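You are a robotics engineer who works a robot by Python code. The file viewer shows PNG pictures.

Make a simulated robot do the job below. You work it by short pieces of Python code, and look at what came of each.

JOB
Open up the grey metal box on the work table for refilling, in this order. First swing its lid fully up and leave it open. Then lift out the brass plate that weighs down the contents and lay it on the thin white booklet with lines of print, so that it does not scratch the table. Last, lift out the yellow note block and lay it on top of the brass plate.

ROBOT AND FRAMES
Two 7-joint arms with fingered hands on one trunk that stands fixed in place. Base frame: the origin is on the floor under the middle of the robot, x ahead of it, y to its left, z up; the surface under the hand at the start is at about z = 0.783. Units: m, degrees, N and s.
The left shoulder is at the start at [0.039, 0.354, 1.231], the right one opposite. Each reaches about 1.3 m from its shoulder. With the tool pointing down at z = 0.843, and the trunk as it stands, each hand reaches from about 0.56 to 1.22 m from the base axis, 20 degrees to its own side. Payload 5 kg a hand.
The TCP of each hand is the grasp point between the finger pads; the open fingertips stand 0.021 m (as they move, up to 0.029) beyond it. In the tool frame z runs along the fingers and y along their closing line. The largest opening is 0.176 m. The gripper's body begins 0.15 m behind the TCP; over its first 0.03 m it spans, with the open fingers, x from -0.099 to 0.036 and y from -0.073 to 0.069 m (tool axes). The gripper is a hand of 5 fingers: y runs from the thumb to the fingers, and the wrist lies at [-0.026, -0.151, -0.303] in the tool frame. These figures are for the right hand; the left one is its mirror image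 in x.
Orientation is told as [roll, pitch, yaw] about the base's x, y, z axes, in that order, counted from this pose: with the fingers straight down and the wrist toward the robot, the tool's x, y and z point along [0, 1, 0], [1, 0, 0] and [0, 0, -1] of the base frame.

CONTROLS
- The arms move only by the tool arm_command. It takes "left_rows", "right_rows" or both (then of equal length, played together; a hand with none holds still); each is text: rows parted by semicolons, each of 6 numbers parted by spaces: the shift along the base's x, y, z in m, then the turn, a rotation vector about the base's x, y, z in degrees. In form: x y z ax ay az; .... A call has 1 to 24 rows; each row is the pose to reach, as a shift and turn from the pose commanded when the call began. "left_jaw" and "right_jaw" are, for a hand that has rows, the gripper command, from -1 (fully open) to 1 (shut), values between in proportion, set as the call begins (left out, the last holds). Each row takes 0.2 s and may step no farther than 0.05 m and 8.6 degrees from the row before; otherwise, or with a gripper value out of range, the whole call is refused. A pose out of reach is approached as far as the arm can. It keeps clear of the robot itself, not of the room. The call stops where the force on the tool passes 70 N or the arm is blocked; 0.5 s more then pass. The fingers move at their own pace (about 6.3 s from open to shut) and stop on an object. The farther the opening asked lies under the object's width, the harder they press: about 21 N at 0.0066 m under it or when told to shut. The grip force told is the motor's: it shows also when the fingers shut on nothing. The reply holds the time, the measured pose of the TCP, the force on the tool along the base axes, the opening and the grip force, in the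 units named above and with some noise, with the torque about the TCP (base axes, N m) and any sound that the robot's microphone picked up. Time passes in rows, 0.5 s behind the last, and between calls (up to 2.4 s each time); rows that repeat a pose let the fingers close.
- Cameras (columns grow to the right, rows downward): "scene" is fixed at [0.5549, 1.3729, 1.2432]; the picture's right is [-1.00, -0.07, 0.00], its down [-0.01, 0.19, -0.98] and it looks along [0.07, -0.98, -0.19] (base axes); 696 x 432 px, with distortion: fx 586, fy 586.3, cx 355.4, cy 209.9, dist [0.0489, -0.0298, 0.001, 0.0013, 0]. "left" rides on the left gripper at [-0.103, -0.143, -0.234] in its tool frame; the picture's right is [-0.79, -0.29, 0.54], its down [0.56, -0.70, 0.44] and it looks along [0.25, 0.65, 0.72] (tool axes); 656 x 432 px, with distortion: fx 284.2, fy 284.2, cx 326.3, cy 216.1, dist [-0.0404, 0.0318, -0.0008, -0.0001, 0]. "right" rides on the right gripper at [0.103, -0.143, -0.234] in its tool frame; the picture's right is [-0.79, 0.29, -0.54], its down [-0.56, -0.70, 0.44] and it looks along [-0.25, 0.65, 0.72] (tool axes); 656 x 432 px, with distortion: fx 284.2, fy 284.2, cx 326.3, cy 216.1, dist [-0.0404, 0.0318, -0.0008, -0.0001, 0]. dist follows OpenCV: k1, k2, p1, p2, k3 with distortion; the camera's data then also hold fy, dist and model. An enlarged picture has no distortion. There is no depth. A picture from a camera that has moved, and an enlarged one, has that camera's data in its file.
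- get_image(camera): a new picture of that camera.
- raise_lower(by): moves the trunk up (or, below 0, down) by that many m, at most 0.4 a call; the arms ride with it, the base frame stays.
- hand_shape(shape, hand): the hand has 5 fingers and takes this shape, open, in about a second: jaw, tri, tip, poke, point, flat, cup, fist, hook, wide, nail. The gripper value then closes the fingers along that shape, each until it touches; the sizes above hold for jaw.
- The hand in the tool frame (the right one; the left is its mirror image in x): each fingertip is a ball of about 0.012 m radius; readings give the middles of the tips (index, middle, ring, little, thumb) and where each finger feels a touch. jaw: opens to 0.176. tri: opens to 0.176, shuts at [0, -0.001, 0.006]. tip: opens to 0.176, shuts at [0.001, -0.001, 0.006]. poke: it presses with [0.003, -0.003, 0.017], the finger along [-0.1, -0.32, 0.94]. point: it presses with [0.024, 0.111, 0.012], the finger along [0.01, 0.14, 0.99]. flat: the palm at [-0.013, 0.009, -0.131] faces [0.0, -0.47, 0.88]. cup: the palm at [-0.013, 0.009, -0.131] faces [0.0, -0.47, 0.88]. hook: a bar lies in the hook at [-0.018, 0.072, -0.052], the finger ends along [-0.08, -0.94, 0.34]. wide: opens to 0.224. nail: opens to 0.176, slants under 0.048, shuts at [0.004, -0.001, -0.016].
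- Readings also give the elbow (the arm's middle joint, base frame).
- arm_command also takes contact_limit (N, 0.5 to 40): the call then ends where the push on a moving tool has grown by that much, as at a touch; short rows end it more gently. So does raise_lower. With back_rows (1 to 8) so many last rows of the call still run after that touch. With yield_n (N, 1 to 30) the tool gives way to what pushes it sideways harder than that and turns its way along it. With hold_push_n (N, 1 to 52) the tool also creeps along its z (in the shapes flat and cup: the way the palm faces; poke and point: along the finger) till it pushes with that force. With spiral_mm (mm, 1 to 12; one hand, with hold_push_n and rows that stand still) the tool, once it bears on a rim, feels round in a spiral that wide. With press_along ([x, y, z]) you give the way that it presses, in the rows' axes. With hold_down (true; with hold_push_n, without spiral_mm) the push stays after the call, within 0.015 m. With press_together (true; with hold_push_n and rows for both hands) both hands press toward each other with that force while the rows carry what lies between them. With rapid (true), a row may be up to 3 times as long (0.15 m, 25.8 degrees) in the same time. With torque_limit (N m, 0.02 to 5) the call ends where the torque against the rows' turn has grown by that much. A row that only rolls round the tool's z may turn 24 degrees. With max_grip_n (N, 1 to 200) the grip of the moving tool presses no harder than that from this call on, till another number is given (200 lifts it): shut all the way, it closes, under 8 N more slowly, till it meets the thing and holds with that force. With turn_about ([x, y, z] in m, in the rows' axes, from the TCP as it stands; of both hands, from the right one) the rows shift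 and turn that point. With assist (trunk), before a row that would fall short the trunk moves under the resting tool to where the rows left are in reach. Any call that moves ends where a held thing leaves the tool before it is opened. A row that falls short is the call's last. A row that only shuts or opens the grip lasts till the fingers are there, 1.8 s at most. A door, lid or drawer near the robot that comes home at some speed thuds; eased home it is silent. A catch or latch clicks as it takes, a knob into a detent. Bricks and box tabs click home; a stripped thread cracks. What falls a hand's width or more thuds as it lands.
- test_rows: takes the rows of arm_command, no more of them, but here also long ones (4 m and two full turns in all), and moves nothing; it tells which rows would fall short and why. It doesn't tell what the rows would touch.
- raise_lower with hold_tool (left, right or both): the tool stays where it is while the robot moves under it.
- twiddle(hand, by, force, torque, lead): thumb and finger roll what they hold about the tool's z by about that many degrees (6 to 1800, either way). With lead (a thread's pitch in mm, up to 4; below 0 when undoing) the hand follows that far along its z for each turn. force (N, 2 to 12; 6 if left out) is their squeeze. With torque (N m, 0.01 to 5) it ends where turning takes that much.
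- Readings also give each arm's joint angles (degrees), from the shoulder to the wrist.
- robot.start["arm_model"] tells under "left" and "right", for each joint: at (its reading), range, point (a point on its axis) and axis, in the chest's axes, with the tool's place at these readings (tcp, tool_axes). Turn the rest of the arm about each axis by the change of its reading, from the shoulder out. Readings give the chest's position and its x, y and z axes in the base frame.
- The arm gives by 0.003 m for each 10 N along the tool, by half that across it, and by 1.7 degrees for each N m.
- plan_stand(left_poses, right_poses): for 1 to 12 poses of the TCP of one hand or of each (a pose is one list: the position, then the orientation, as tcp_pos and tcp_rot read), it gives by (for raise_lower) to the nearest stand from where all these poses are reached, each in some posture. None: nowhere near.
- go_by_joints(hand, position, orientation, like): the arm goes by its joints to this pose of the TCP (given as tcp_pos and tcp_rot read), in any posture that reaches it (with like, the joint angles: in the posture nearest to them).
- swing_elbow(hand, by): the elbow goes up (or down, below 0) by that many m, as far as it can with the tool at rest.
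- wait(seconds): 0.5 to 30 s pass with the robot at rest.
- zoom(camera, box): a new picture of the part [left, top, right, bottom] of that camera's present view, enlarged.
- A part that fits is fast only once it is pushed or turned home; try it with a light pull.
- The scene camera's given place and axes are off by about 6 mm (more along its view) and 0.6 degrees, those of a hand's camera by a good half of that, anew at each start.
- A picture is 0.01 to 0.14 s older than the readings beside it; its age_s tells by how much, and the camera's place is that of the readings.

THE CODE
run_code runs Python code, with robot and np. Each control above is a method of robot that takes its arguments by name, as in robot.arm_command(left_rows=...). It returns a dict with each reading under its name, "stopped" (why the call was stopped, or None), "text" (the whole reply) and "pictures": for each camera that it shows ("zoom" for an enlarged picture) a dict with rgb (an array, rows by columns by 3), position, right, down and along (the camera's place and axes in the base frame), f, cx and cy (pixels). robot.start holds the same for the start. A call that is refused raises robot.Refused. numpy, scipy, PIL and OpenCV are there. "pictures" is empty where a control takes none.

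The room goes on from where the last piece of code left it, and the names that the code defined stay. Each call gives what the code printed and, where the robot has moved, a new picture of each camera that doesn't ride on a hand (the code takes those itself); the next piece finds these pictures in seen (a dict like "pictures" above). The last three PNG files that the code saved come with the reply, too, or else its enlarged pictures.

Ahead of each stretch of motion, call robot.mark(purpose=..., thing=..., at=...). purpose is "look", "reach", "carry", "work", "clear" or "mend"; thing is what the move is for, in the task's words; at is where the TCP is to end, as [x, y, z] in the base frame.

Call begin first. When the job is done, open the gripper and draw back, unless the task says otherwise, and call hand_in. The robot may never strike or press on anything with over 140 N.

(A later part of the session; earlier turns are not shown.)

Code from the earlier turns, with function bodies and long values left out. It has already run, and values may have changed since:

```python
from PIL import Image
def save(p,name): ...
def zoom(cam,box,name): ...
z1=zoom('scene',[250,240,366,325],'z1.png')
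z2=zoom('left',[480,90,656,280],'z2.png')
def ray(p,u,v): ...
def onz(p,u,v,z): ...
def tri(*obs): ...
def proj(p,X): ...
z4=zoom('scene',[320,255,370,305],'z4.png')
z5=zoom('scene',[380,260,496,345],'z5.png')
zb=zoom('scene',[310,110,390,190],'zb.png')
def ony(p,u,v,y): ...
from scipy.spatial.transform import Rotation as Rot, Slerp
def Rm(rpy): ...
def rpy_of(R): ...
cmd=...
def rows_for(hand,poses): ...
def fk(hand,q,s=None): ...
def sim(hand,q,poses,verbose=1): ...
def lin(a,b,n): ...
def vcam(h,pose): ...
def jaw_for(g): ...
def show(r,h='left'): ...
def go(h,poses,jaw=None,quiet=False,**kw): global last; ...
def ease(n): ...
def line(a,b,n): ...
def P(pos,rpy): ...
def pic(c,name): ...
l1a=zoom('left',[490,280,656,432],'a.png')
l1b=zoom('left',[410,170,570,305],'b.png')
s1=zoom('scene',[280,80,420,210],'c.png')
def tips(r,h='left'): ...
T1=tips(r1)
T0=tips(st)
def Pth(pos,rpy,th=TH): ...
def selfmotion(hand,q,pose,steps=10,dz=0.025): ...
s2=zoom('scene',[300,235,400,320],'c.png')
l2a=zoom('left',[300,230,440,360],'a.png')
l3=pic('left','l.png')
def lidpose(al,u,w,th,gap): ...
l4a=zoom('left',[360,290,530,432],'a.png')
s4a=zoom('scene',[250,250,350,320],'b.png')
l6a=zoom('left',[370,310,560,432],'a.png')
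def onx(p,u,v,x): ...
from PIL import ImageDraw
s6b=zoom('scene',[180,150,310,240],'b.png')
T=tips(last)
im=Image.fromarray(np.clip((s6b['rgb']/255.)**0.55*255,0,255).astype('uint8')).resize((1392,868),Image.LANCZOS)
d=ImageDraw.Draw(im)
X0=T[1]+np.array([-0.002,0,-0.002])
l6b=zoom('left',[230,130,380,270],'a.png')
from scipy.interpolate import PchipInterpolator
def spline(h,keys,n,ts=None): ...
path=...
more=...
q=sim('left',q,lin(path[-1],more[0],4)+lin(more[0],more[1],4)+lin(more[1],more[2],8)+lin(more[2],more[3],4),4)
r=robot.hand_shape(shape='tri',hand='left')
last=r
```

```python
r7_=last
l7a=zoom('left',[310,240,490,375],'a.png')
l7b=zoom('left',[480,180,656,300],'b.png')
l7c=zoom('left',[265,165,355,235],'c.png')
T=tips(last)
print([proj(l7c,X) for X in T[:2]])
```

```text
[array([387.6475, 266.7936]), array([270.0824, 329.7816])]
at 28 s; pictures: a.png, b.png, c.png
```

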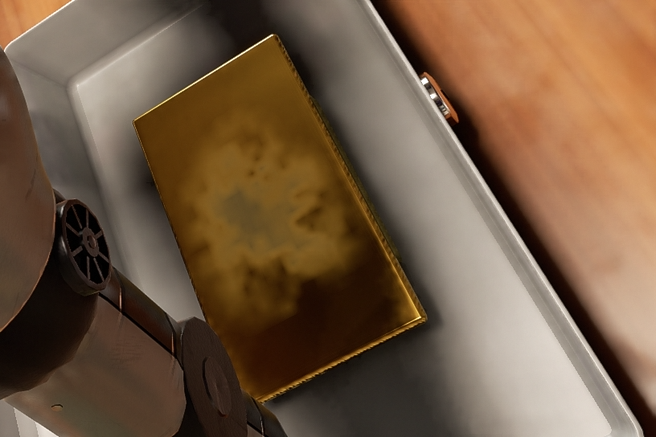

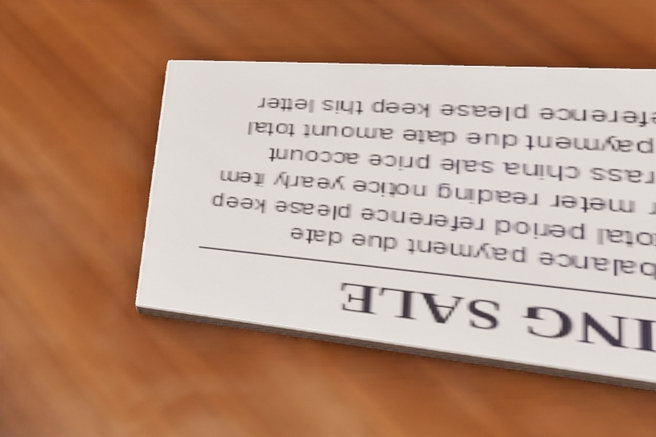

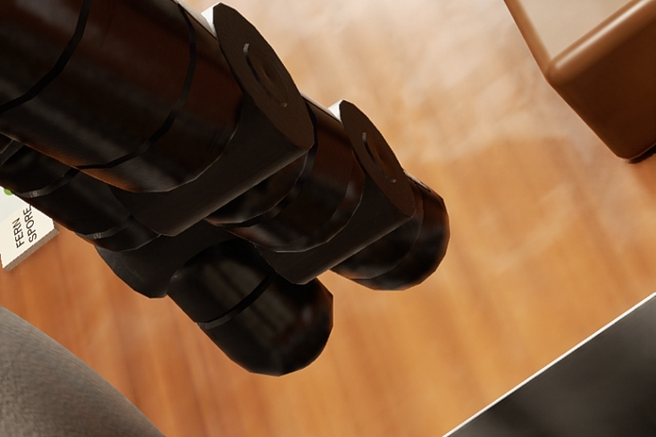

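```python
from scipy.optimize import least_squares
def corr(p,e):
    A=np.array([p['right'],p['down'],p['along']]).T; q=dict(p)
    q['position']=np.array(p['position'])+A@e[:3]; A=A@Rot.from_rotvec(e[3:]).as_matrix()
    q['right'],q['down'],q['along']=A.T; return q
T6=np.array([[0.9575,0.0986,0.966],[0.9588,0.1277,0.9666],[0.9585,0.1563,0.9713],[0.9619,0.1839,0.9944],[0.8359,0.1089,0.9662]])
OBS={'pFR':[('L',l4a,396,72),('L',l6a,404,115),('L',l7a,132,120),('S',s4a,301,177)],
 'pNR':[('L',l4a,501,243),('L',l6a,585,388),('L',l7a,275,32),('S',s4a,499,181)],
 'pFL':[('L',l4a,128,207),('L',l6a,77,267)],
 'pNL':[('L',l4a,161,391),('L',l7a,426,317)],
 'b0':[('L',l1a,261,61),('L',l7b,135,305)],
 'b1':[('L',l1a,484,75),('L',l7b,167,60)],
 'b2':[('L',l1a,288,385),('S',z5,275,311)],
 'lipL':[('L',l1b,266,285),('S',z4,307,203)],
 'hL':[('L',l1b,113,188),('L',z2,522,224),('S',z1,309,160)],
 'lock':[('L',l1b,330,263),('L',l2a,333,259),('L',l3,400,355),('S',z4,319,275)]}
KN=[('L',l7c,277,319,T[1]),('S',s6b,481,355,T6[4]),('S',s1,422,346,T1[4]),('S',zb,374,337,T0[4]),('S',s2,344,267,np.array([0.6646,0.1061,0.8219])),('L',l6b,393,302,T6[0]),('L',l6b,331,345,T6[1])]
names=list(OBS)
def res(x):
    E={'L':x[:6],'S':x[6:12]};out=list(x[:3]/0.003)+list(x[3:6]/0.005)+list(x[6:9]/0.006)+list(x[9:12]/0.009)
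    for i,n in enumerate(names):
        X=x[12+3*i:15+3*i]
        for c,p,u,v in OBS[n]:
            o,d=ray(corr(p,E[c]),u,v); out+=list(np.cross(d,X-o)/(0.001 if c=='L' else 0.0006))
    for c,p,u,v,X in KN:
        o,d=ray(corr(p,E[c]),u,v); out+=list(np.cross(d,X-o)/0.001)
    return np.array(out)
x0=np.r_[np.zeros(12),np.concatenate([tri(*[(p,u,v) for c,p,u,v in OBS[n]])[0] for n in names])]
so=least_squares(res,x0,loss='soft_l1',x_scale=0.001);print(so.x[:12],np.abs(so.fun).max(),so.fun.std())
EL,ES=so.x[:6],so.x[6:12]
for i,n in enumerate(names): print(n,x0[12+3*i:15+3*i],so.x[12+3*i:15+3*i])
c5=corr(z5,ES);b2=so.x[30:33];print(ony(c5,275,328,b2[1]),ony(c5,275,311,b2[1]))
```

```text
[-0.001   0.0038 -0.0001  0.0017 -0.0017  0.0019  0.0004 -0.008   0.0008
 -0.0048 -0.002  -0.0021] 1.426851375535887 0.4117606244058595
pFR [0.81   0.0206 0.8111] [0.8099 0.0239 0.8121]
pNR [0.7318 0.021  0.8109] [0.7321 0.0244 0.8124]
pFL [0.8133 0.1497 0.8113] [0.8118 0.1532 0.8105]
pNL [0.7311 0.1498 0.8135] [0.7329 0.1527 0.8114]
b0 [0.6101 0.115  0.7957] [0.6118 0.1163 0.787 ]
b1 [0.55   0.05   0.7959] [0.5506 0.0507 0.7882]
b2 [0.5008 0.2148 0.7879] [0.5011 0.2186 0.7919]
lipL [0.6832 0.1185 0.8449] [0.6831 0.1226 0.8472]
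hL [0.771  0.1364 0.8656] [0.7697 0.1407 0.8672]
lock [0.6841 0.0851 0.8173] [0.6837 0.0884 0.8166]
[0.5008 0.2186 0.7846] [0.5009 0.2186 0.7919]
at 28 s; pictures: none, as the robot has not moved
```

```python
G=P([0.7715,0.087,0.8190],[0,0,-90])
r=go('left',line(cmd['left'],G,10),jaw=jaw_for(0.146))
print(tips(last))
l8=pic('left','l.png')
l8a=zoom('left',[270,180,480,390],'a.png')
s8=zoom('scene',[250,250,350,320],'b.png')
```

```text
t 32.7 stopped None
   left_tcp_pos [0.7704, 0.0875, 0.8218]
   left_tcp_rot [0.0, -0.2, -89.7]
   left_ft_force [-0.2, 0.7, -0.2]
   left_ft_torque [0.01, -0.02, 0.0]
   left_finger_gap 0.145
   left_finger_force 0.2
   left_shape tri
   left_fingertips [[-0.015, 0.0852, 0.0072], [0.0163, 0.0848, 0.0071], [0.043, -0.0121, -0.0975], [0.0629, -0.015, -0.1082], [0.0001, -0.0873, 0.0046]]
   left_joint angles [76.4, 30.7, -73.9, 85.2, 97.6, -65.9, -42.6]
   left_elbow [0.4655, 0.5772, 1.1051]
   left joints allow a turn about the tool's z of [130.0, -200.0]
   chest position [0.0374, 0.0013, 1.2315]
[[0.7558 0.0022 0.8149]
 [0.7871 0.0028 0.815 ]
 [0.8133 0.1002 0.9193]
 [0.8332 0.1032 0.9299]
 [0.77   0.1748 0.8169]]
at 33 s; pictures: scene, l.png, a.png, b.png
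```

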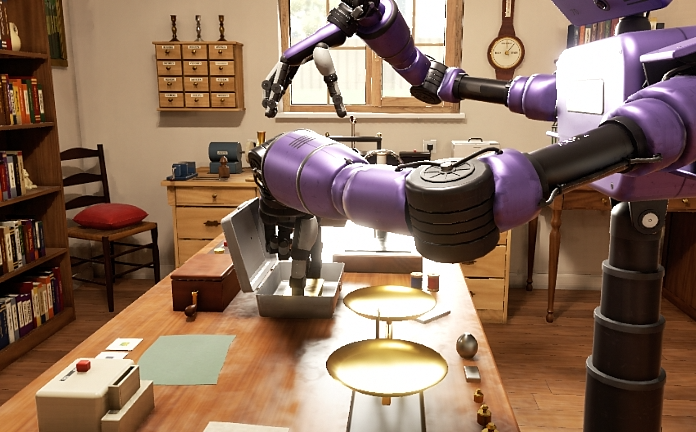

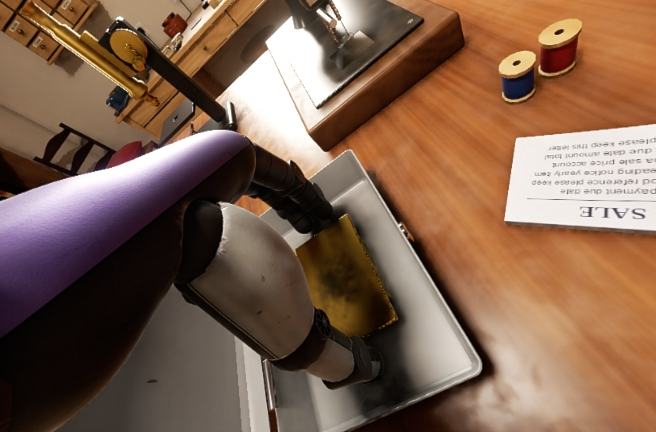

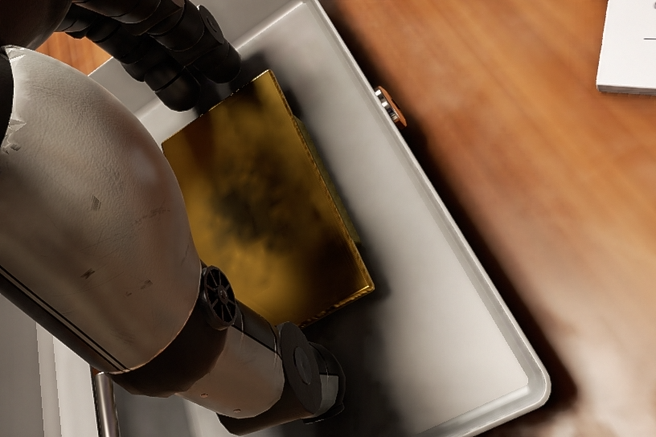

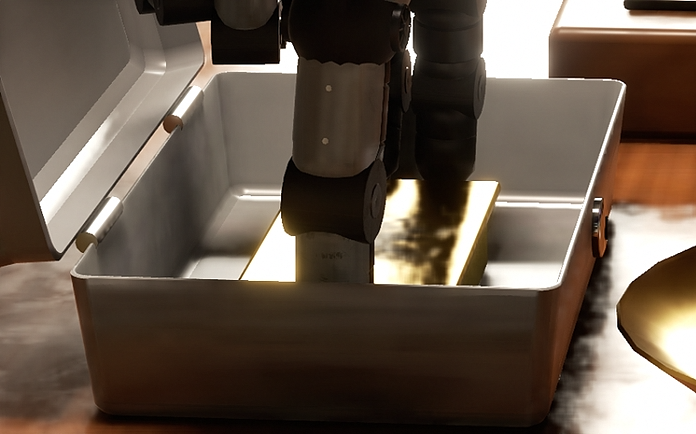

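```python
T8=tips(last)
OBS['pNR'].append(('L',l8a,270,68));OBS['pNL'].append(('L',l8a,374,286))
KN+= [('S',s8,446,158,T8[0])]
print(proj(corr(s8,ES),T8[0]),proj(corr(l8a,EL),T8[0]),proj(corr(l8a,EL),T8[1]))
so=least_squares(res,so.x,loss='soft_l1',x_scale=0.001);print(so.x[:12],np.abs(so.fun).max(),so.fun.std())
EL,ES=so.x[:6],so.x[6:12]
for i,n in enumerate(names): print(n,so.x[12+3*i:15+3*i])
print(tri((corr(l8a,EL),270,68),(corr(s8,ES),500,182)))
```

```text
[446.6183 156.5554] [224.5373  60.0466] [183.588   90.1522]
[-0.0006  0.0033 -0.0002  0.001  -0.0026  0.0027  0.0005 -0.0076  0.001
 -0.0045 -0.0021 -0.0019] 1.660269450050822 0.442335111679386
pFR [0.81   0.0238 0.8122]
pNR [0.7323 0.0243 0.8125]
pFL [0.8119 0.1532 0.8106]
pNL [0.7334 0.1529 0.811 ]
b0 [0.6118 0.1164 0.7878]
b1 [0.5507 0.0509 0.7888]
b2 [0.5012 0.2187 0.792 ]
lipL [0.6832 0.1226 0.8473]
hL [0.7698 0.1408 0.8674]
lock [0.6838 0.0882 0.8167]
(array([0.7326, 0.0253, 0.8128]), [0.0009, 0.0009])
at 33 s; pictures: none, as the robot has not moved
```

```python
G=P([0.7730,0.0875,0.8170],[0,0,-90.2])
r=go('left',[G]*7,jaw=1,max_grip_n=14)
print(tips(last))
l9a=zoom('left',[270,180,480,390],'a.png')
s9=zoom('scene',[250,250,350,320],'b.png')
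```

```text
t 34.6 stopped None
   left_tcp_pos [0.7719, 0.0886, 0.819]
   left_tcp_rot [0.0, -0.1, -89.7]
   left_ft_force [-0.6, 1.1, 1.2]
   left_mean force [0.23, 0.67, 0.33]
   left_ft_torque [0.06, 0.01, 0.02]
   left_finger_gap 0.1272
   left_finger_force 13.7
   left_shape tri
   left_fingertips [[-0.0155, 0.0752, 0.0078], [0.0148, 0.0748, 0.0065], [0.0433, -0.0123, -0.1081], [0.0634, -0.0119, -0.1174], [0.0004, -0.076, 0.0059]]
   left_touch [[-0.0154, 0.0647, 0.0078], [0.0147, 0.0655, 0.0064], None, None, [-0.0005, -0.0653, 0.0066]]
   left_joint angles [76.4, 30.5, -74.0, 85.0, 97.5, -65.9, -42.7]
   left_elbow [0.4713, 0.5757, 1.1031]
   left joints allow a turn about the tool's z of [130.0, -200.0]
   chest position [0.0375, 0.0012, 1.2315]
[[0.7568 0.0133 0.8113]
 [0.7871 0.0139 0.8126]
 [0.8151 0.1013 0.9271]
 [0.8352 0.101  0.9364]
 [0.7719 0.1646 0.813 ]]
at 35 s; pictures: scene, a.png, b.png
```

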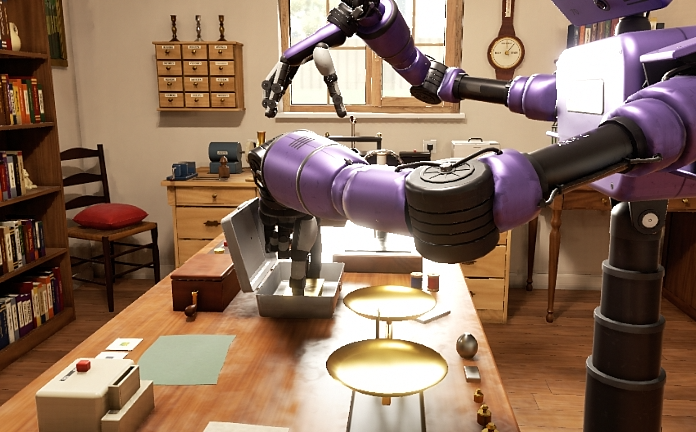

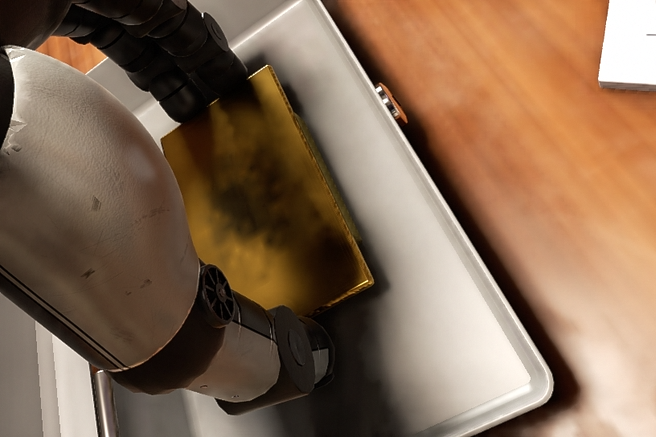

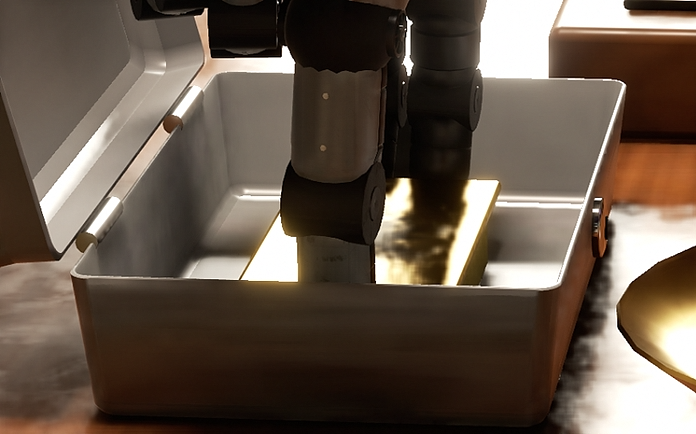

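```python
robot.mark(purpose='carry',thing='brass plate',at=[0.526,0.134,0.806])
r=go('left',line(cmd['left'],P([0.769,0.0875,0.878],[0,0,-90.2]),8))
l10a=zoom('left',[270,180,480,390],'a.png')
s10=zoom('scene',[240,230,360,320],'b.png')
l10=pic('left','l.png')
bk=[onz(corr(l1a,EL),u,v,0.7905) for u,v in[(261,61),(484,75),(288,385)]]
print(bk,(bk[1]+bk[2])/2,np.degrees(np.arctan2(*(bk[0]-bk[2])[1::-1])))
print([onz(corr(l7b,EL),u,v,0.7905) for u,v in[(135,305),(167,60)]],[onz(corr(z5,ES),u,v,0.7915) for u,v in[(275,311),(413,257)]])
```

```text
t 35.7 stopped stopped in row 5 (left hand): the held thing left the tool; the commanded pose is now the measured one
   left_tcp_pos [0.7688, 0.088, 0.8499]
   left_tcp_rot [0.2, -0.2, -89.9]
   left_ft_force [0.4, -0.1, -0.2]
   left_ft_torque [0.0, -0.07, -0.03]
   left_finger_gap 0.0927
   left_finger_force 0.1
   left_shape tri
   left_fingertips [[-0.0149, 0.0616, 0.0067], [0.0151, 0.0597, 0.007], [0.0438, -0.0115, -0.1041], [0.0643, -0.0142, -0.1143], [0.0002, -0.0562, 0.0051]]
   left_joint angles [78.5, 31.1, -73.8, 86.5, 98.6, -66.9, -41.1]
   left_elbow [0.4723, 0.5836, 1.1156]
   left joints allow a turn about the tool's z of [130.0, -200.0]
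   chest position [0.037, 0.0013, 1.2312]
[array([0.6111, 0.1169, 0.7905]), array([0.5504, 0.0515, 0.7905]), array([0.5017, 0.2187, 0.7905])] [0.5261 0.1351 0.7905] -42.953697312649595
[array([0.6122, 0.1172, 0.7905]), array([0.5513, 0.0515, 0.7905])] [array([0.501 , 0.2175, 0.7915]), array([0.4405, 0.152 , 0.7915])]
at 36 s; pictures: scene, a.png, b.png, l.png
```

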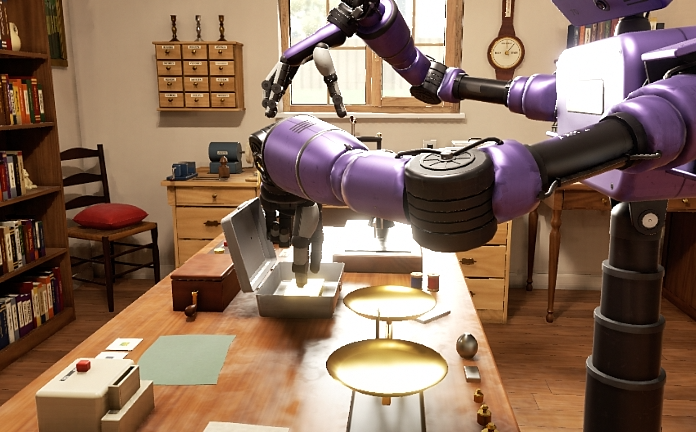

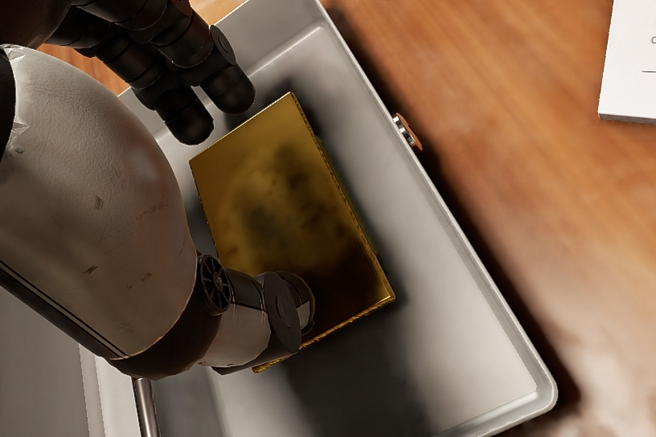

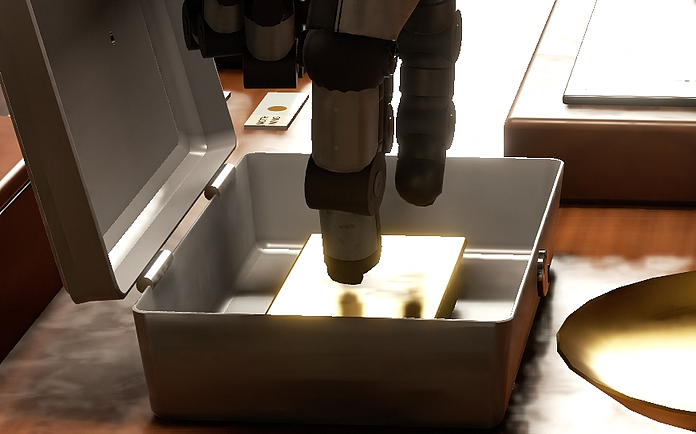

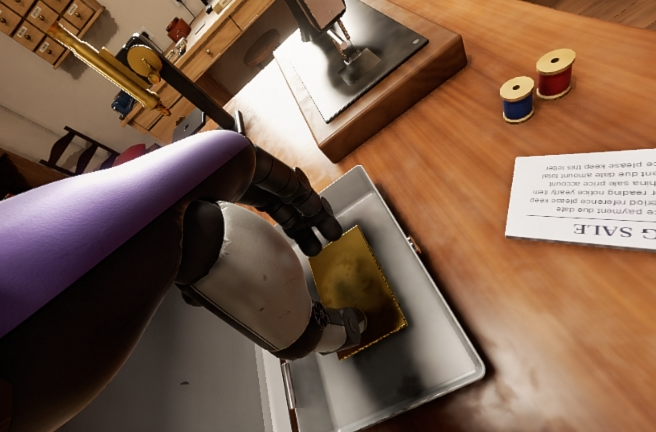

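```python
print(last['text'][-400:])
c=corr(l10a,EL)
C=np.array([onz(c,u,v,0.812) for u,v in[(290,91),(395,297),(252,368),(189,160)]]);print(C,C.mean(0))
print(tri((c,290,91),(corr(s10,ES),466,238)),tri((c,189,160),(corr(s10,ES),311,234)))
l10b=zoom('left',[365,295,425,345],'a.png')
im=Image.fromarray(np.clip((l10b['rgb']/255.)**0.6*255,0,255).astype('uint8'));im.save('a.png')
l10=pic('left','l.png')
```

```text
100.1, -112.2, 97.4, -126.9]
right_elbow: [0.4361, -0.65, 1.2968]
left joints allow a turn about the tool's z of: [130.0, -200.0]
trunk travel left (down, up): [-0.39, 0.411]
chest position: [0.037, 0.0013, 1.2312]
chest axes: [[0.996, 0.0, -0.0895], [0.0, 1.0, -0.0001], [0.0895, 0.0001, 0.996]]
stopped in row 5 (left hand): the held thing left the tool; the commanded pose is now the measured one
[[0.7316 0.0235 0.812 ]
 [0.7303 0.1526 0.812 ]
 [0.8093 0.1504 0.812 ]
 [0.8092 0.024  0.812 ]] [0.7701 0.0876 0.812 ]
(array([0.7318, 0.0237, 0.8122]), [0.0002, 0.0002]) (array([0.8097, 0.024 , 0.8122]), [0.0005, 0.0005])
at 38 s; pictures: a.png, l.png
```

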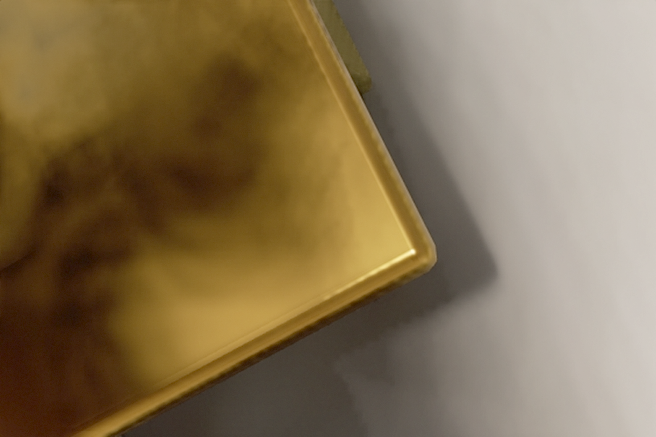

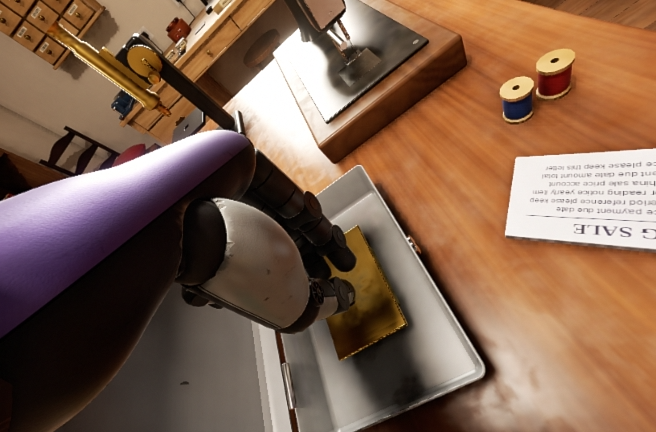

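```python
robot.mark(purpose='mend',thing='brass plate',at=[0.771,0.088,0.812])
r=go('left',[cmd['left']]*8,jaw=jaw_for(0.146),max_grip_n=200)
```

```text
t 41.2 stopped None
   left_tcp_pos [0.7684, 0.0876, 0.8494]
   left_tcp_rot [0.0, -0.1, -90.0]
   left_ft_force [0.3, 0.5, -0.4]
   left_mean force [-0.09, 0.01, -0.06]
   left_ft_torque [0.01, 0.03, 0.01]
   left_finger_gap 0.1449
   left_finger_force 0.1
   left_shape tri
   left_fingertips [[-0.0153, 0.085, 0.0068], [0.0161, 0.0851, 0.0072], [0.0441, -0.0119, -0.0974], [0.0628, -0.0154, -0.1076], [0.0, -0.0869, 0.0055]]
   left_joint angles [78.5, 31.1, -73.8, 86.4, 98.7, -67.0, -41.1]
   left_elbow [0.4708, 0.5814, 1.1195]
   left joints allow a turn about the tool's z of [130.0, -200.0]
   chest position [0.0376, 0.0012, 1.2311]
at 41 s; pictures: scene
```

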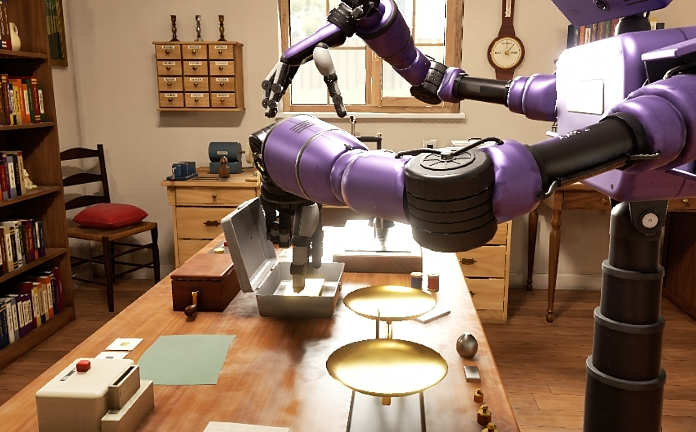

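```python
G=P([0.7715,0.0885,0.8118],[0,-1,-90])
r=go('left',line(cmd['left'],G,5),quiet=True);print(tips(last),r['left_ft_force'])
r=go('left',[G]*5,jaw=jaw_for(0.117))
print(tips(last))
l11a=zoom('left',[270,180,480,390],'a.png')
s11=zoom('scene',[250,250,350,320],'b.png')
```

```text
[[0.7565 0.0041 0.8071]
 [0.7879 0.004  0.8067]
 [0.8159 0.1031 0.9092]
 [0.8346 0.1069 0.9194]
 [0.7718 0.176  0.8048]] [-0.7, 0.5, -0.1]
t 45.1 stopped None
   left_tcp_pos [0.7719, 0.0892, 0.8124]
   left_tcp_rot [-0.2, -1.3, -90.1]
   left_ft_force [0.8, 0.2, 0.3]
   left_mean force [0.05, 0.17, -0.01]
   left_ft_torque [-0.06, 0.04, -0.03]
   left_finger_gap 0.1247
   left_finger_force 21.3
   left_shape tri
   left_fingertips [[-0.0144, 0.0747, 0.0065], [0.0149, 0.0748, 0.0073], [0.0438, -0.0093, -0.1131], [0.0655, -0.0087, -0.1236], [-0.0003, -0.0751, 0.0043]]
   left_touch [[-0.015, 0.0644, 0.0073], [0.0147, 0.0648, 0.0055], None, None, [0.0003, -0.0648, 0.0043]]
   left_joint angles [75.3, 30.9, -73.4, 84.7, 98.3, -65.3, -44.1]
   left_elbow [0.4594, 0.5786, 1.0946]
   left joints allow a turn about the tool's z of [130.0, -200.0]
   chest position [0.0376, 0.0012, 1.2311]
[[0.7573 0.0144 0.8076]
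 [0.7866 0.0142 0.8067]
 [0.8161 0.101  0.9251]
 [0.8379 0.1006 0.9355]
 [0.7717 0.1642 0.8064]]
at 45 s; pictures: scene, a.png, b.png
```

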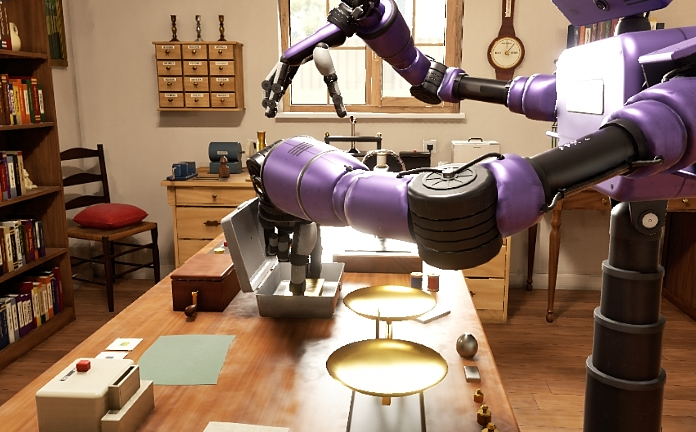

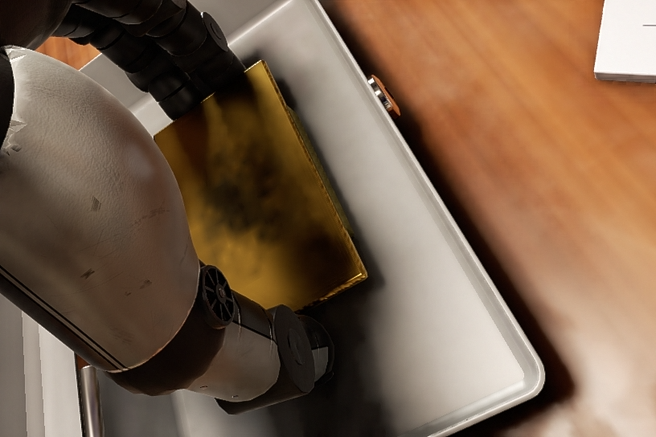

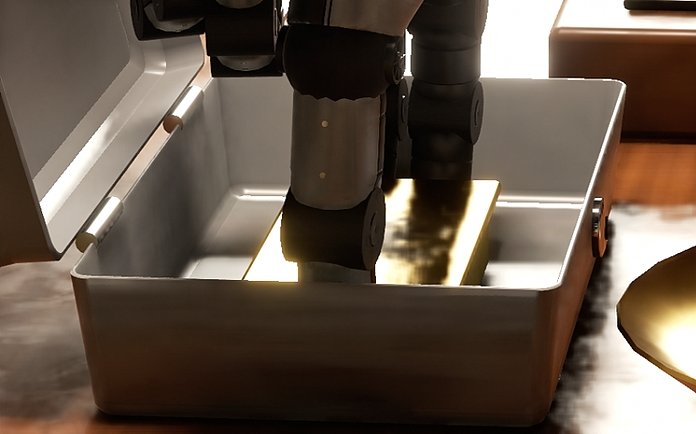

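```python
robot.mark(purpose='carry',thing='brass plate',at=[0.526,0.135,0.808])
r=go('left',[P([0.7715,0.0885,0.8118+dz],[0,-1,-90]) for dz in(0.001,0.0025,0.0045,0.007,0.010,0.013,0.015)])
l12a=zoom('left',[270,180,480,390],'a.png')
s12=zoom('scene',[250,250,350,320],'b.png')
```

```text
t 47.0 stopped None
   left_tcp_pos [0.7735, 0.0886, 0.8286]
   left_tcp_rot [-0.2, -1.2, -90.1]
   left_ft_force [-0.8, 0.1, -4.6]
   left_ft_torque [0.02, -0.06, 0.02]
   left_finger_gap 0.1248
   left_finger_force 20.7
   left_shape tri
   left_fingertips [[-0.0144, 0.0747, 0.0065], [0.0149, 0.0748, 0.0073], [0.0441, -0.008, -0.1139], [0.0655, -0.0087, -0.1236], [-0.0003, -0.0751, 0.0043]]
   left_touch [[-0.0153, 0.0655, 0.0065], [0.0149, 0.0655, 0.0073], None, None, [0.0, -0.0657, 0.0042]]
   left_joint angles [76.6, 31.0, -73.7, 85.0, 99.0, -65.8, -43.5]
   left_elbow [0.467, 0.5803, 1.1054]
   left joints allow a turn about the tool's z of [130.0, -200.0]
   chest position [0.0375, 0.0013, 1.232]
at 47 s; pictures: scene, a.png, b.png
```

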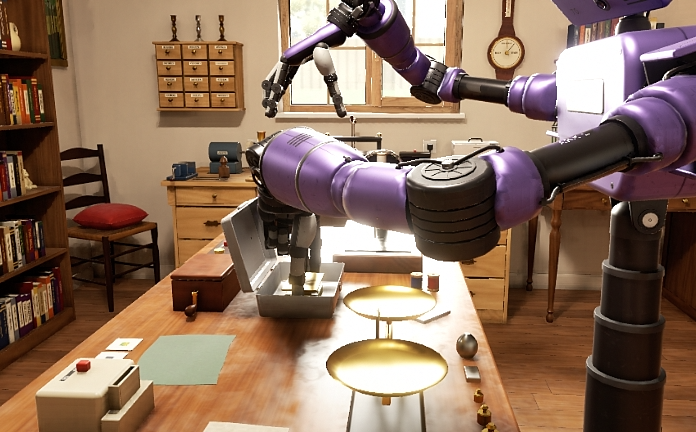

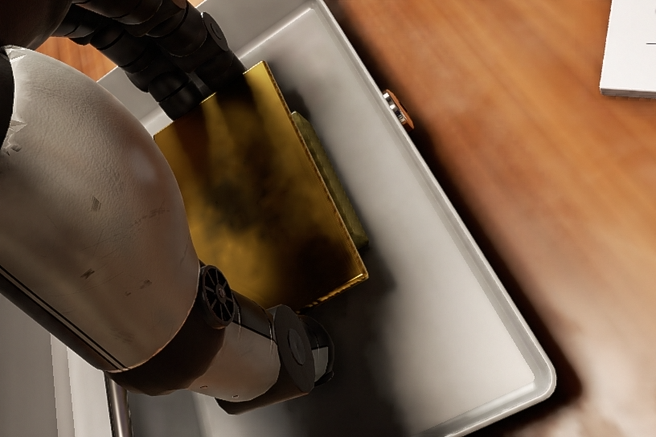

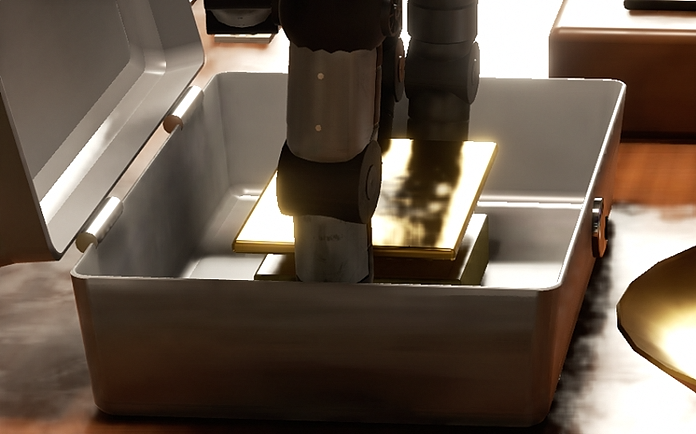

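```python
path=spline('left',[[0.765,0.089,0.866,0,-1,-90],[0.72,0.097,0.879,0,-1,-82],[0.59,0.123,0.872,0,-1,-54],[0.535,0.133,0.846,0,-1,-44],[0.526,0.135,0.822,0,-1,-43]],24)
t=robot.test_rows(left_rows=rows_for('left',path));print(t['text'])
if 'every row is in reach' in t['text']:
    r=go('left',path)
    l13a=zoom('left',[250,170,480,400],'a.png')
    s13=zoom('scene',[340,240,480,340],'b.png')
    l13=pic('left','l.png')
```

```text
max step 0.0171 3.55
every row is in reach
left fingertips at the last pose, as now bent (base frame): [[0.571, 0.073, 0.816], [0.591, 0.095, 0.817], [0.549, 0.175, 0.936], [0.562, 0.191, 0.945], [0.472, 0.187, 0.816]]
t 52.8 stopped None
   left_tcp_pos [0.5262, 0.1354, 0.8234]
   left_tcp_rot [0.0, -0.7, -43.2]
   left_ft_force [0.6, -0.2, -4.1]
   left_ft_torque [0.01, 0.0, 0.0]
   left_finger_gap 0.1241
   left_finger_force 20.6
   left_shape tri
   left_fingertips [[-0.0162, 0.0749, 0.0064], [0.0149, 0.0748, 0.0073], [0.0436, -0.007, -0.1148], [0.0655, -0.0087, -0.1236], [-0.0003, -0.0751, 0.0043]]
   left_touch [[-0.0166, 0.066, 0.0073], [0.0153, 0.0648, 0.0067], None, None, [0.0, -0.0636, 0.0024]]
   left_joint angles [69.2, 50.6, -79.1, 139.7, 45.7, -68.9, 46.9]
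   left_elbow [0.3523, 0.7176, 1.0907]
   left joints allow a turn about the tool's z of [230.0, -110.0]
   chest position [0.0374, 0.0013, 1.2317]
at 53 s; pictures: scene, a.png, b.png, l.png
```

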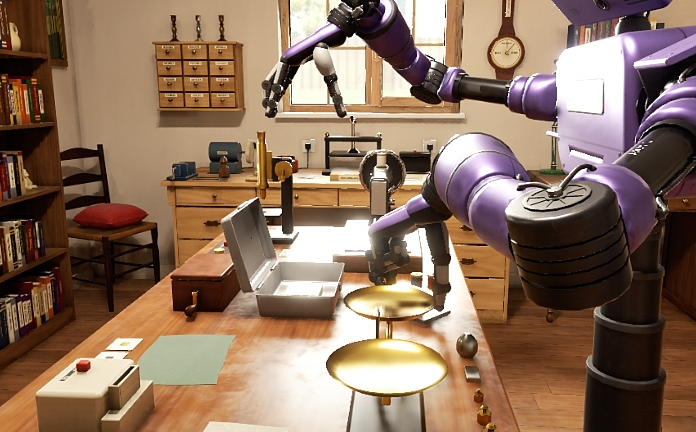

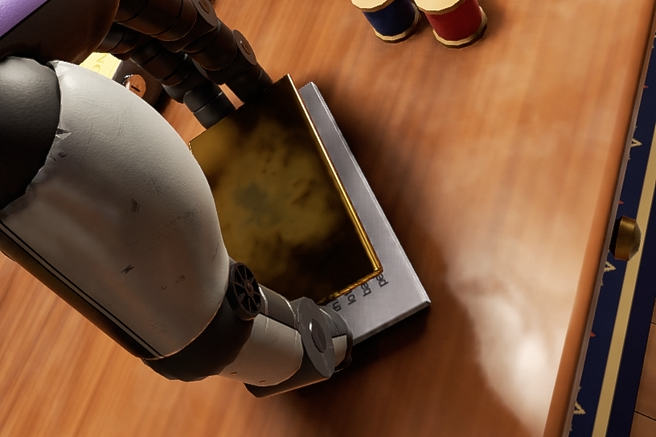

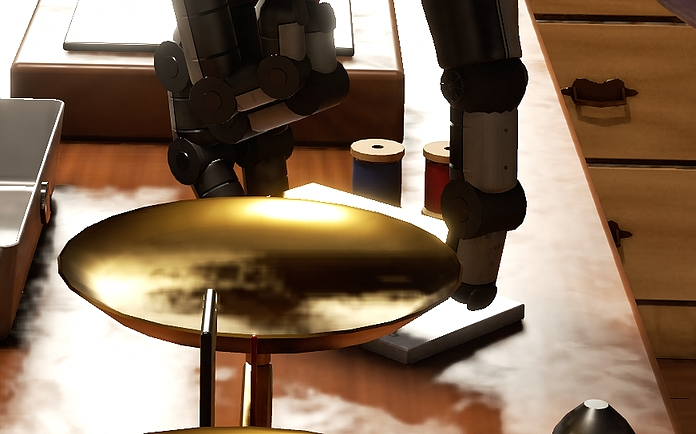

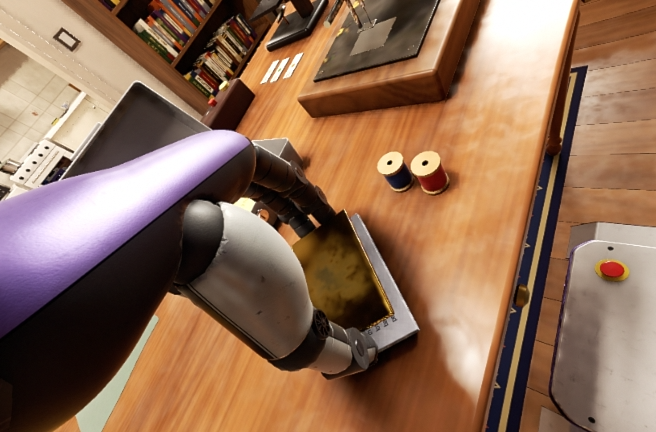

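```python
c=corr(l13a,EL);ax=np.array([np.cos(np.radians(-43)),np.sin(np.radians(-43)),0]);ay=np.array([-ax[1],ax[0],0]);o=np.array([0.526,0.135,0])
for n,u,v,z in[('pNR',289,73,.8226),('pNL',383,268,.8238),('b1',312,82,.7905),('b3',431,302,.7905)]:
    X=onz(c,u,v,z);print(n,X,round((X-o)@ax,4),round((X-o)@ay,4))
print(tri((c,431,302),(corr(s13,ES),524,304)),tips(last))
```

```text
pNR [0.5437 0.0618 0.8226] 0.0629 -0.0415
pNL [0.4508 0.1486 0.8238] -0.0643 -0.0413
b1 [0.5495 0.052  0.7905] 0.0738 -0.0447
b3 [0.4384 0.1532 0.7905] -0.0765 -0.0465
(array([0.4395, 0.1529, 0.7917]), [0.0014, 0.0014]) [[0.5698 0.0723 0.8179]
 [0.591  0.095  0.817 ]
 [0.5499 0.1729 0.9381]
 [0.5636 0.1901 0.9469]
 [0.4713 0.1866 0.8182]]
at 53 s; pictures: none, as the robot has not moved
```

```python
zs=[0.818,0.8145,0.812,0.810,0.8088,0.8078,0.807,0.8062,0.8055,0.805]
r=go('left',[P([0.5266,0.1362,z],[0,-1.2,-42.8]) for z in zs],contact_limit=2.0)
print(tips(last))
s14=zoom('scene',[390,280,470,335],'b.png')
l14a=zoom('left',[250,170,480,400],'a.png')
```

```text
t 54.6 stopped stopped in row 6 (left hand): the force on the tool changed by as much as was asked; the commanded pose now lies on the row's line, as far along as the tool got
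   left_tcp_pos [0.5259, 0.1364, 0.8107]
   left_tcp_rot [0.3, -0.9, -42.8]
   left_ft_force [-0.1, -0.1, -3.1]
   left_ft_torque [0.04, 0.03, 0.01]
   left_finger_gap 0.124
   left_finger_force 20.7
   left_shape tri
   left_fingertips [[-0.0162, 0.0749, 0.0064], [0.0149, 0.0748, 0.0073], [0.0436, -0.007, -0.1148], [0.0655, -0.0087, -0.1236], [-0.0003, -0.0751, 0.0043]]
   left_touch [[-0.0158, 0.0668, 0.0074], [0.0149, 0.0662, 0.0065], None, None, [0.0002, -0.0651, 0.0042]]
   left_joint angles [67.7, 50.7, -79.6, 139.5, 43.3, -68.7, 47.3]
   left_elbow [0.3504, 0.7157, 1.0828]
   left joints allow a turn about the tool's z of [230.0, -110.0]
   chest position [0.0373, 0.0012, 1.2317]
[[0.5699 0.0736 0.8054]
 [0.591  0.0965 0.8047]
 [0.5487 0.1739 0.9256]
 [0.5622 0.1912 0.9345]
 [0.4707 0.1872 0.8052]]
at 55 s; pictures: scene, b.png, a.png
```

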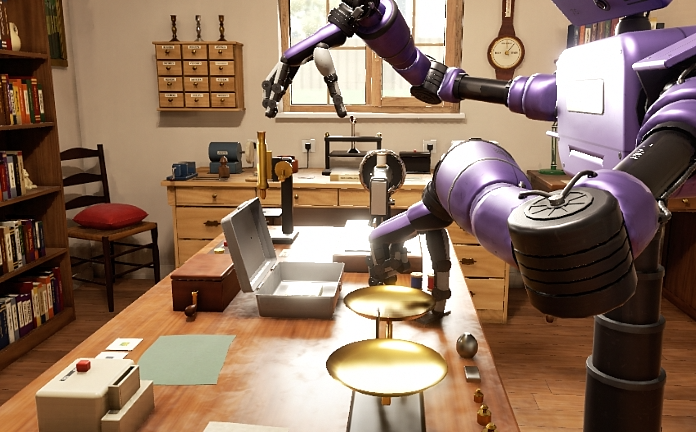

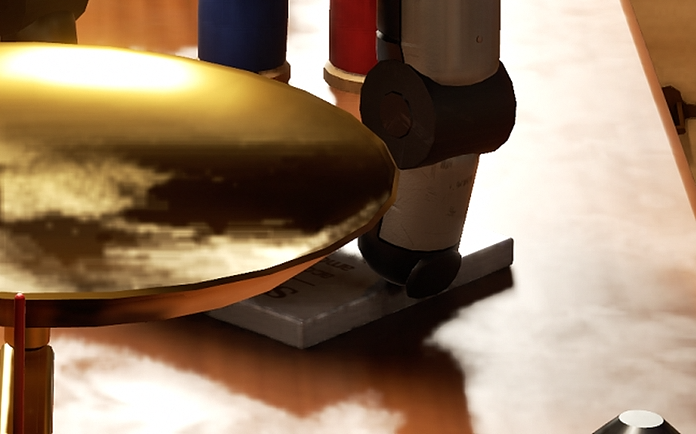

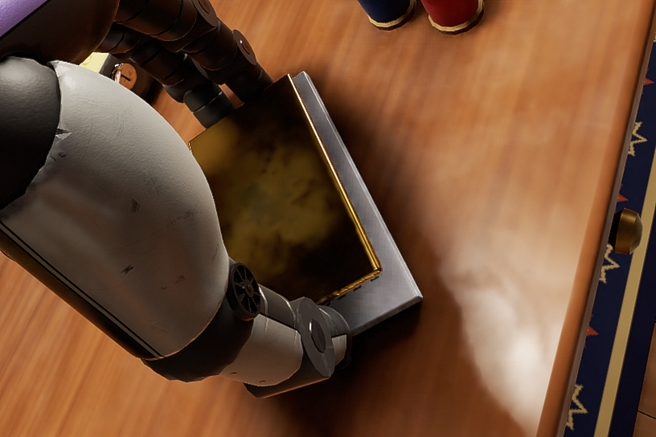

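```python
robot.mark(purpose='clear',thing='brass plate',at=[0.526,0.136,0.86])
r=go('left',[cmd['left']]*3,jaw=jaw_for(0.138))
l15a=zoom('left',[250,170,480,400],'a.png')
s15=zoom('scene',[390,280,470,335],'b.png')
s15b=zoom('scene',[250,250,350,320],'c.png')
```

```text
t 56.5 stopped None
   left_tcp_pos [0.5257, 0.1365, 0.8106]
   left_tcp_rot [0.2, -1.0, -42.8]
   left_ft_force [0.4, 0.1, 0.4]
   left_mean force [0.07, -0.22, -0.59]
   left_ft_torque [0.02, 0.0, -0.03]
   left_finger_gap 0.1382
   left_finger_force 0.0
   left_shape tri
   left_fingertips [[-0.015, 0.0806, 0.0068], [0.0149, 0.0814, 0.0074], [0.0441, -0.012, -0.097], [0.0633, -0.0135, -0.1086], [0.0001, -0.0834, 0.0046]]
   left_joint angles [67.6, 50.8, -79.6, 139.6, 43.1, -68.5, 47.3]
   left_elbow [0.3495, 0.7196, 1.0825]
   left joints allow a turn about the tool's z of [230.0, -110.0]
   chest position [0.0373, 0.0012, 1.2318]
at 56 s; pictures: scene, a.png, b.png, c.png
```

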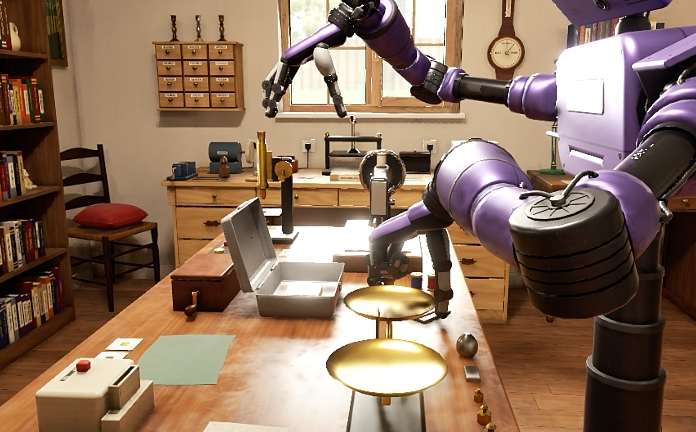

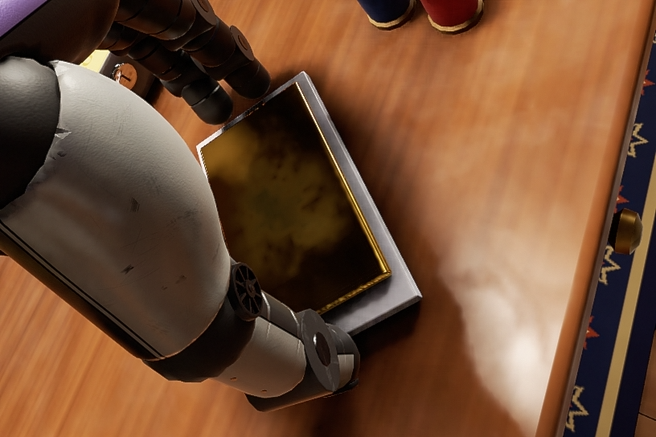

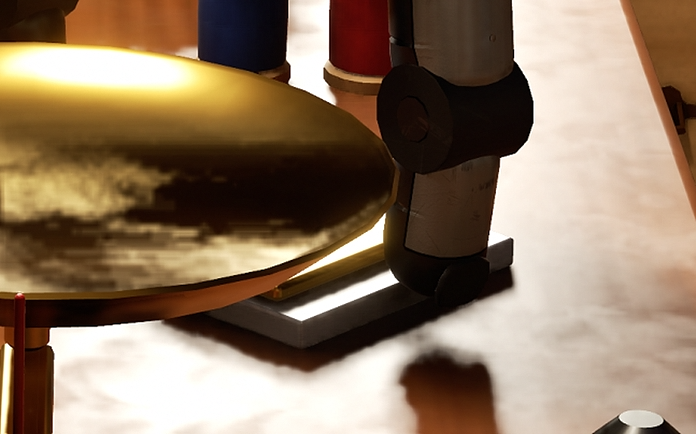

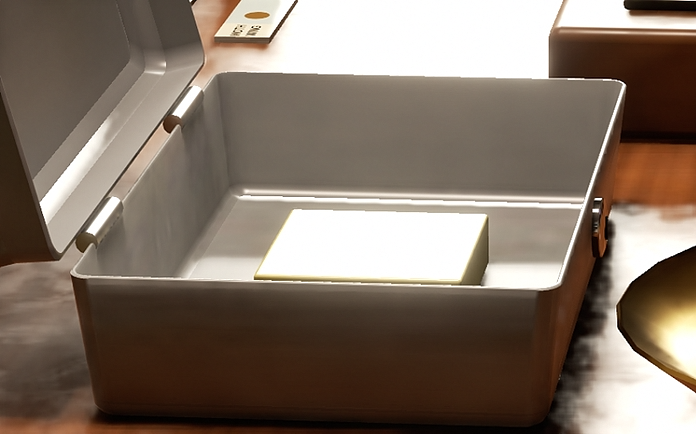

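```python
c=corr(s15b,ES);C=np.array([onz(c,u,v,0.807) for u,v in[(291,210),(487,214),(461,281),(254,275)]]);print(C,C.mean(0))
c=corr(l15a,EL);PC=np.array([onz(c,u,v,0.7962) for u,v in[(297,79),(391,270),(200,147)]]);print(PC,(PC[1]+PC[2])/2)
robot.mark(purpose='reach',thing='yellow note block',at=[0.771,0.088,0.808])
path=spline('left',[[0.529,0.136,0.85,0,-1,-43],[0.59,0.123,0.885,0,-1,-55],[0.72,0.097,0.892,0,-0.5,-83],[0.7705,0.088,0.875,0,-0.5,-90]],15)
r=go('left',path)
l16a=zoom('left',[270,200,480,390],'a.png')
l16=pic('left','l.png')
```

```text
[[0.8094 0.0487 0.807 ]
 [0.7339 0.0474 0.807 ]
 [0.7333 0.1237 0.807 ]
 [0.8091 0.1233 0.807 ]] [0.7714 0.0858 0.807 ]
[[0.548  0.0607 0.7962]
 [0.4532 0.148  0.7962]
 [0.6016 0.1187 0.7962]] [0.5274 0.1333 0.7962]
max step 0.0271 5.59
t 60.7 stopped None
   left_tcp_pos [0.7715, 0.0894, 0.8762]
   left_tcp_rot [-0.2, -0.9, -90.2]
   left_ft_force [0.8, 0.9, 1.0]
   left_ft_torque [-0.01, -0.03, 0.0]
   left_finger_gap 0.1382
   left_finger_force 0.2
   left_shape tri
   left_fingertips [[-0.0162, 0.0809, 0.0072], [0.0149, 0.0814, 0.0074], [0.0441, -0.012, -0.097], [0.0633, -0.0135, -0.1086], [0.0001, -0.0834, 0.0046]]
   left_joint angles [79.9, 31.4, -73.2, 86.1, 100.7, -68.1, -41.3]
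   left_elbow [0.4719, 0.5852, 1.1344]
   left joints allow a turn about the tool's z of [130.0, -220.0]
   chest position [0.0374, 0.0012, 1.232]
at 61 s; pictures: scene, a.png, l.png
```

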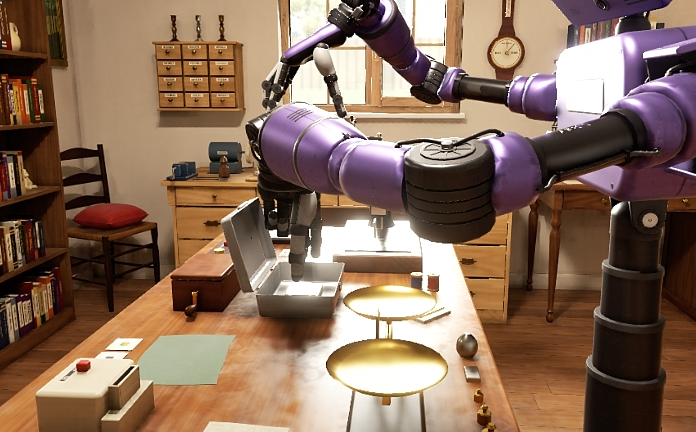

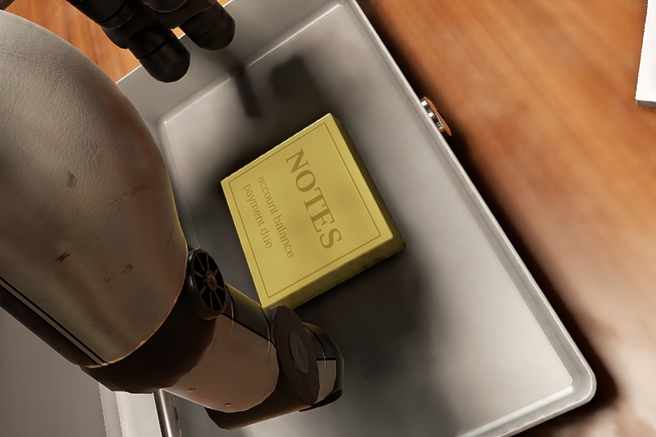

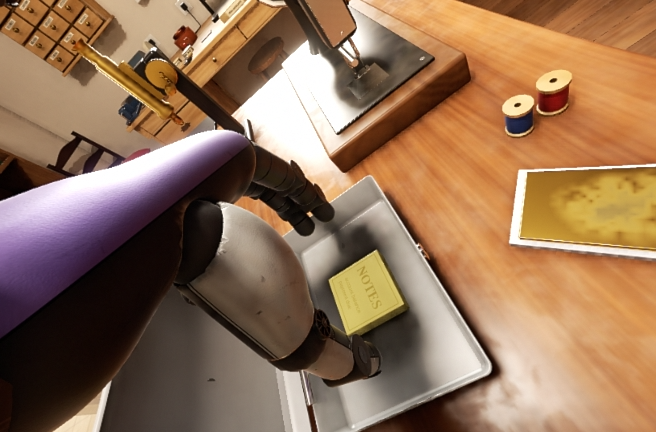

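```python
c=corr(l16a,EL);cs=corr(s15b,ES)
Q=[tri((c,*a),(cs,*b)) for a,b in[((220,181),(291,210)),((331,112),(487,214)),((395,236),(461,281)),((263,308),(254,275))]]
for q_ in Q: print(q_)
print(np.mean([q_[0] for q_ in Q],0))
X=Q[2][0];print('bottom corner',onx(c,406,247,X[0]),ony(c,406,247,X[1]))
X=Q[1][0];print(ony(cs,489,260,X[1]), onx(corr(l4a,EL),452,313,X[0]))
```

```text
(array([0.809 , 0.0485, 0.8068]), [0.0004, 0.0004])
(array([0.7327, 0.0503, 0.8079]), [0.0008, 0.0008])
(array([0.7327, 0.1254, 0.8076]), [0.0003, 0.0003])
(array([0.8088, 0.1242, 0.8072]), [0.0002, 0.0002])
[0.7708 0.0871 0.8074]
bottom corner [0.7327 0.1277 0.7947] [0.734  0.1254 0.7881]
[0.733  0.0503 0.7896] [0.7327 0.051  0.7896]
at 61 s; pictures: none, as the robot has not moved
```

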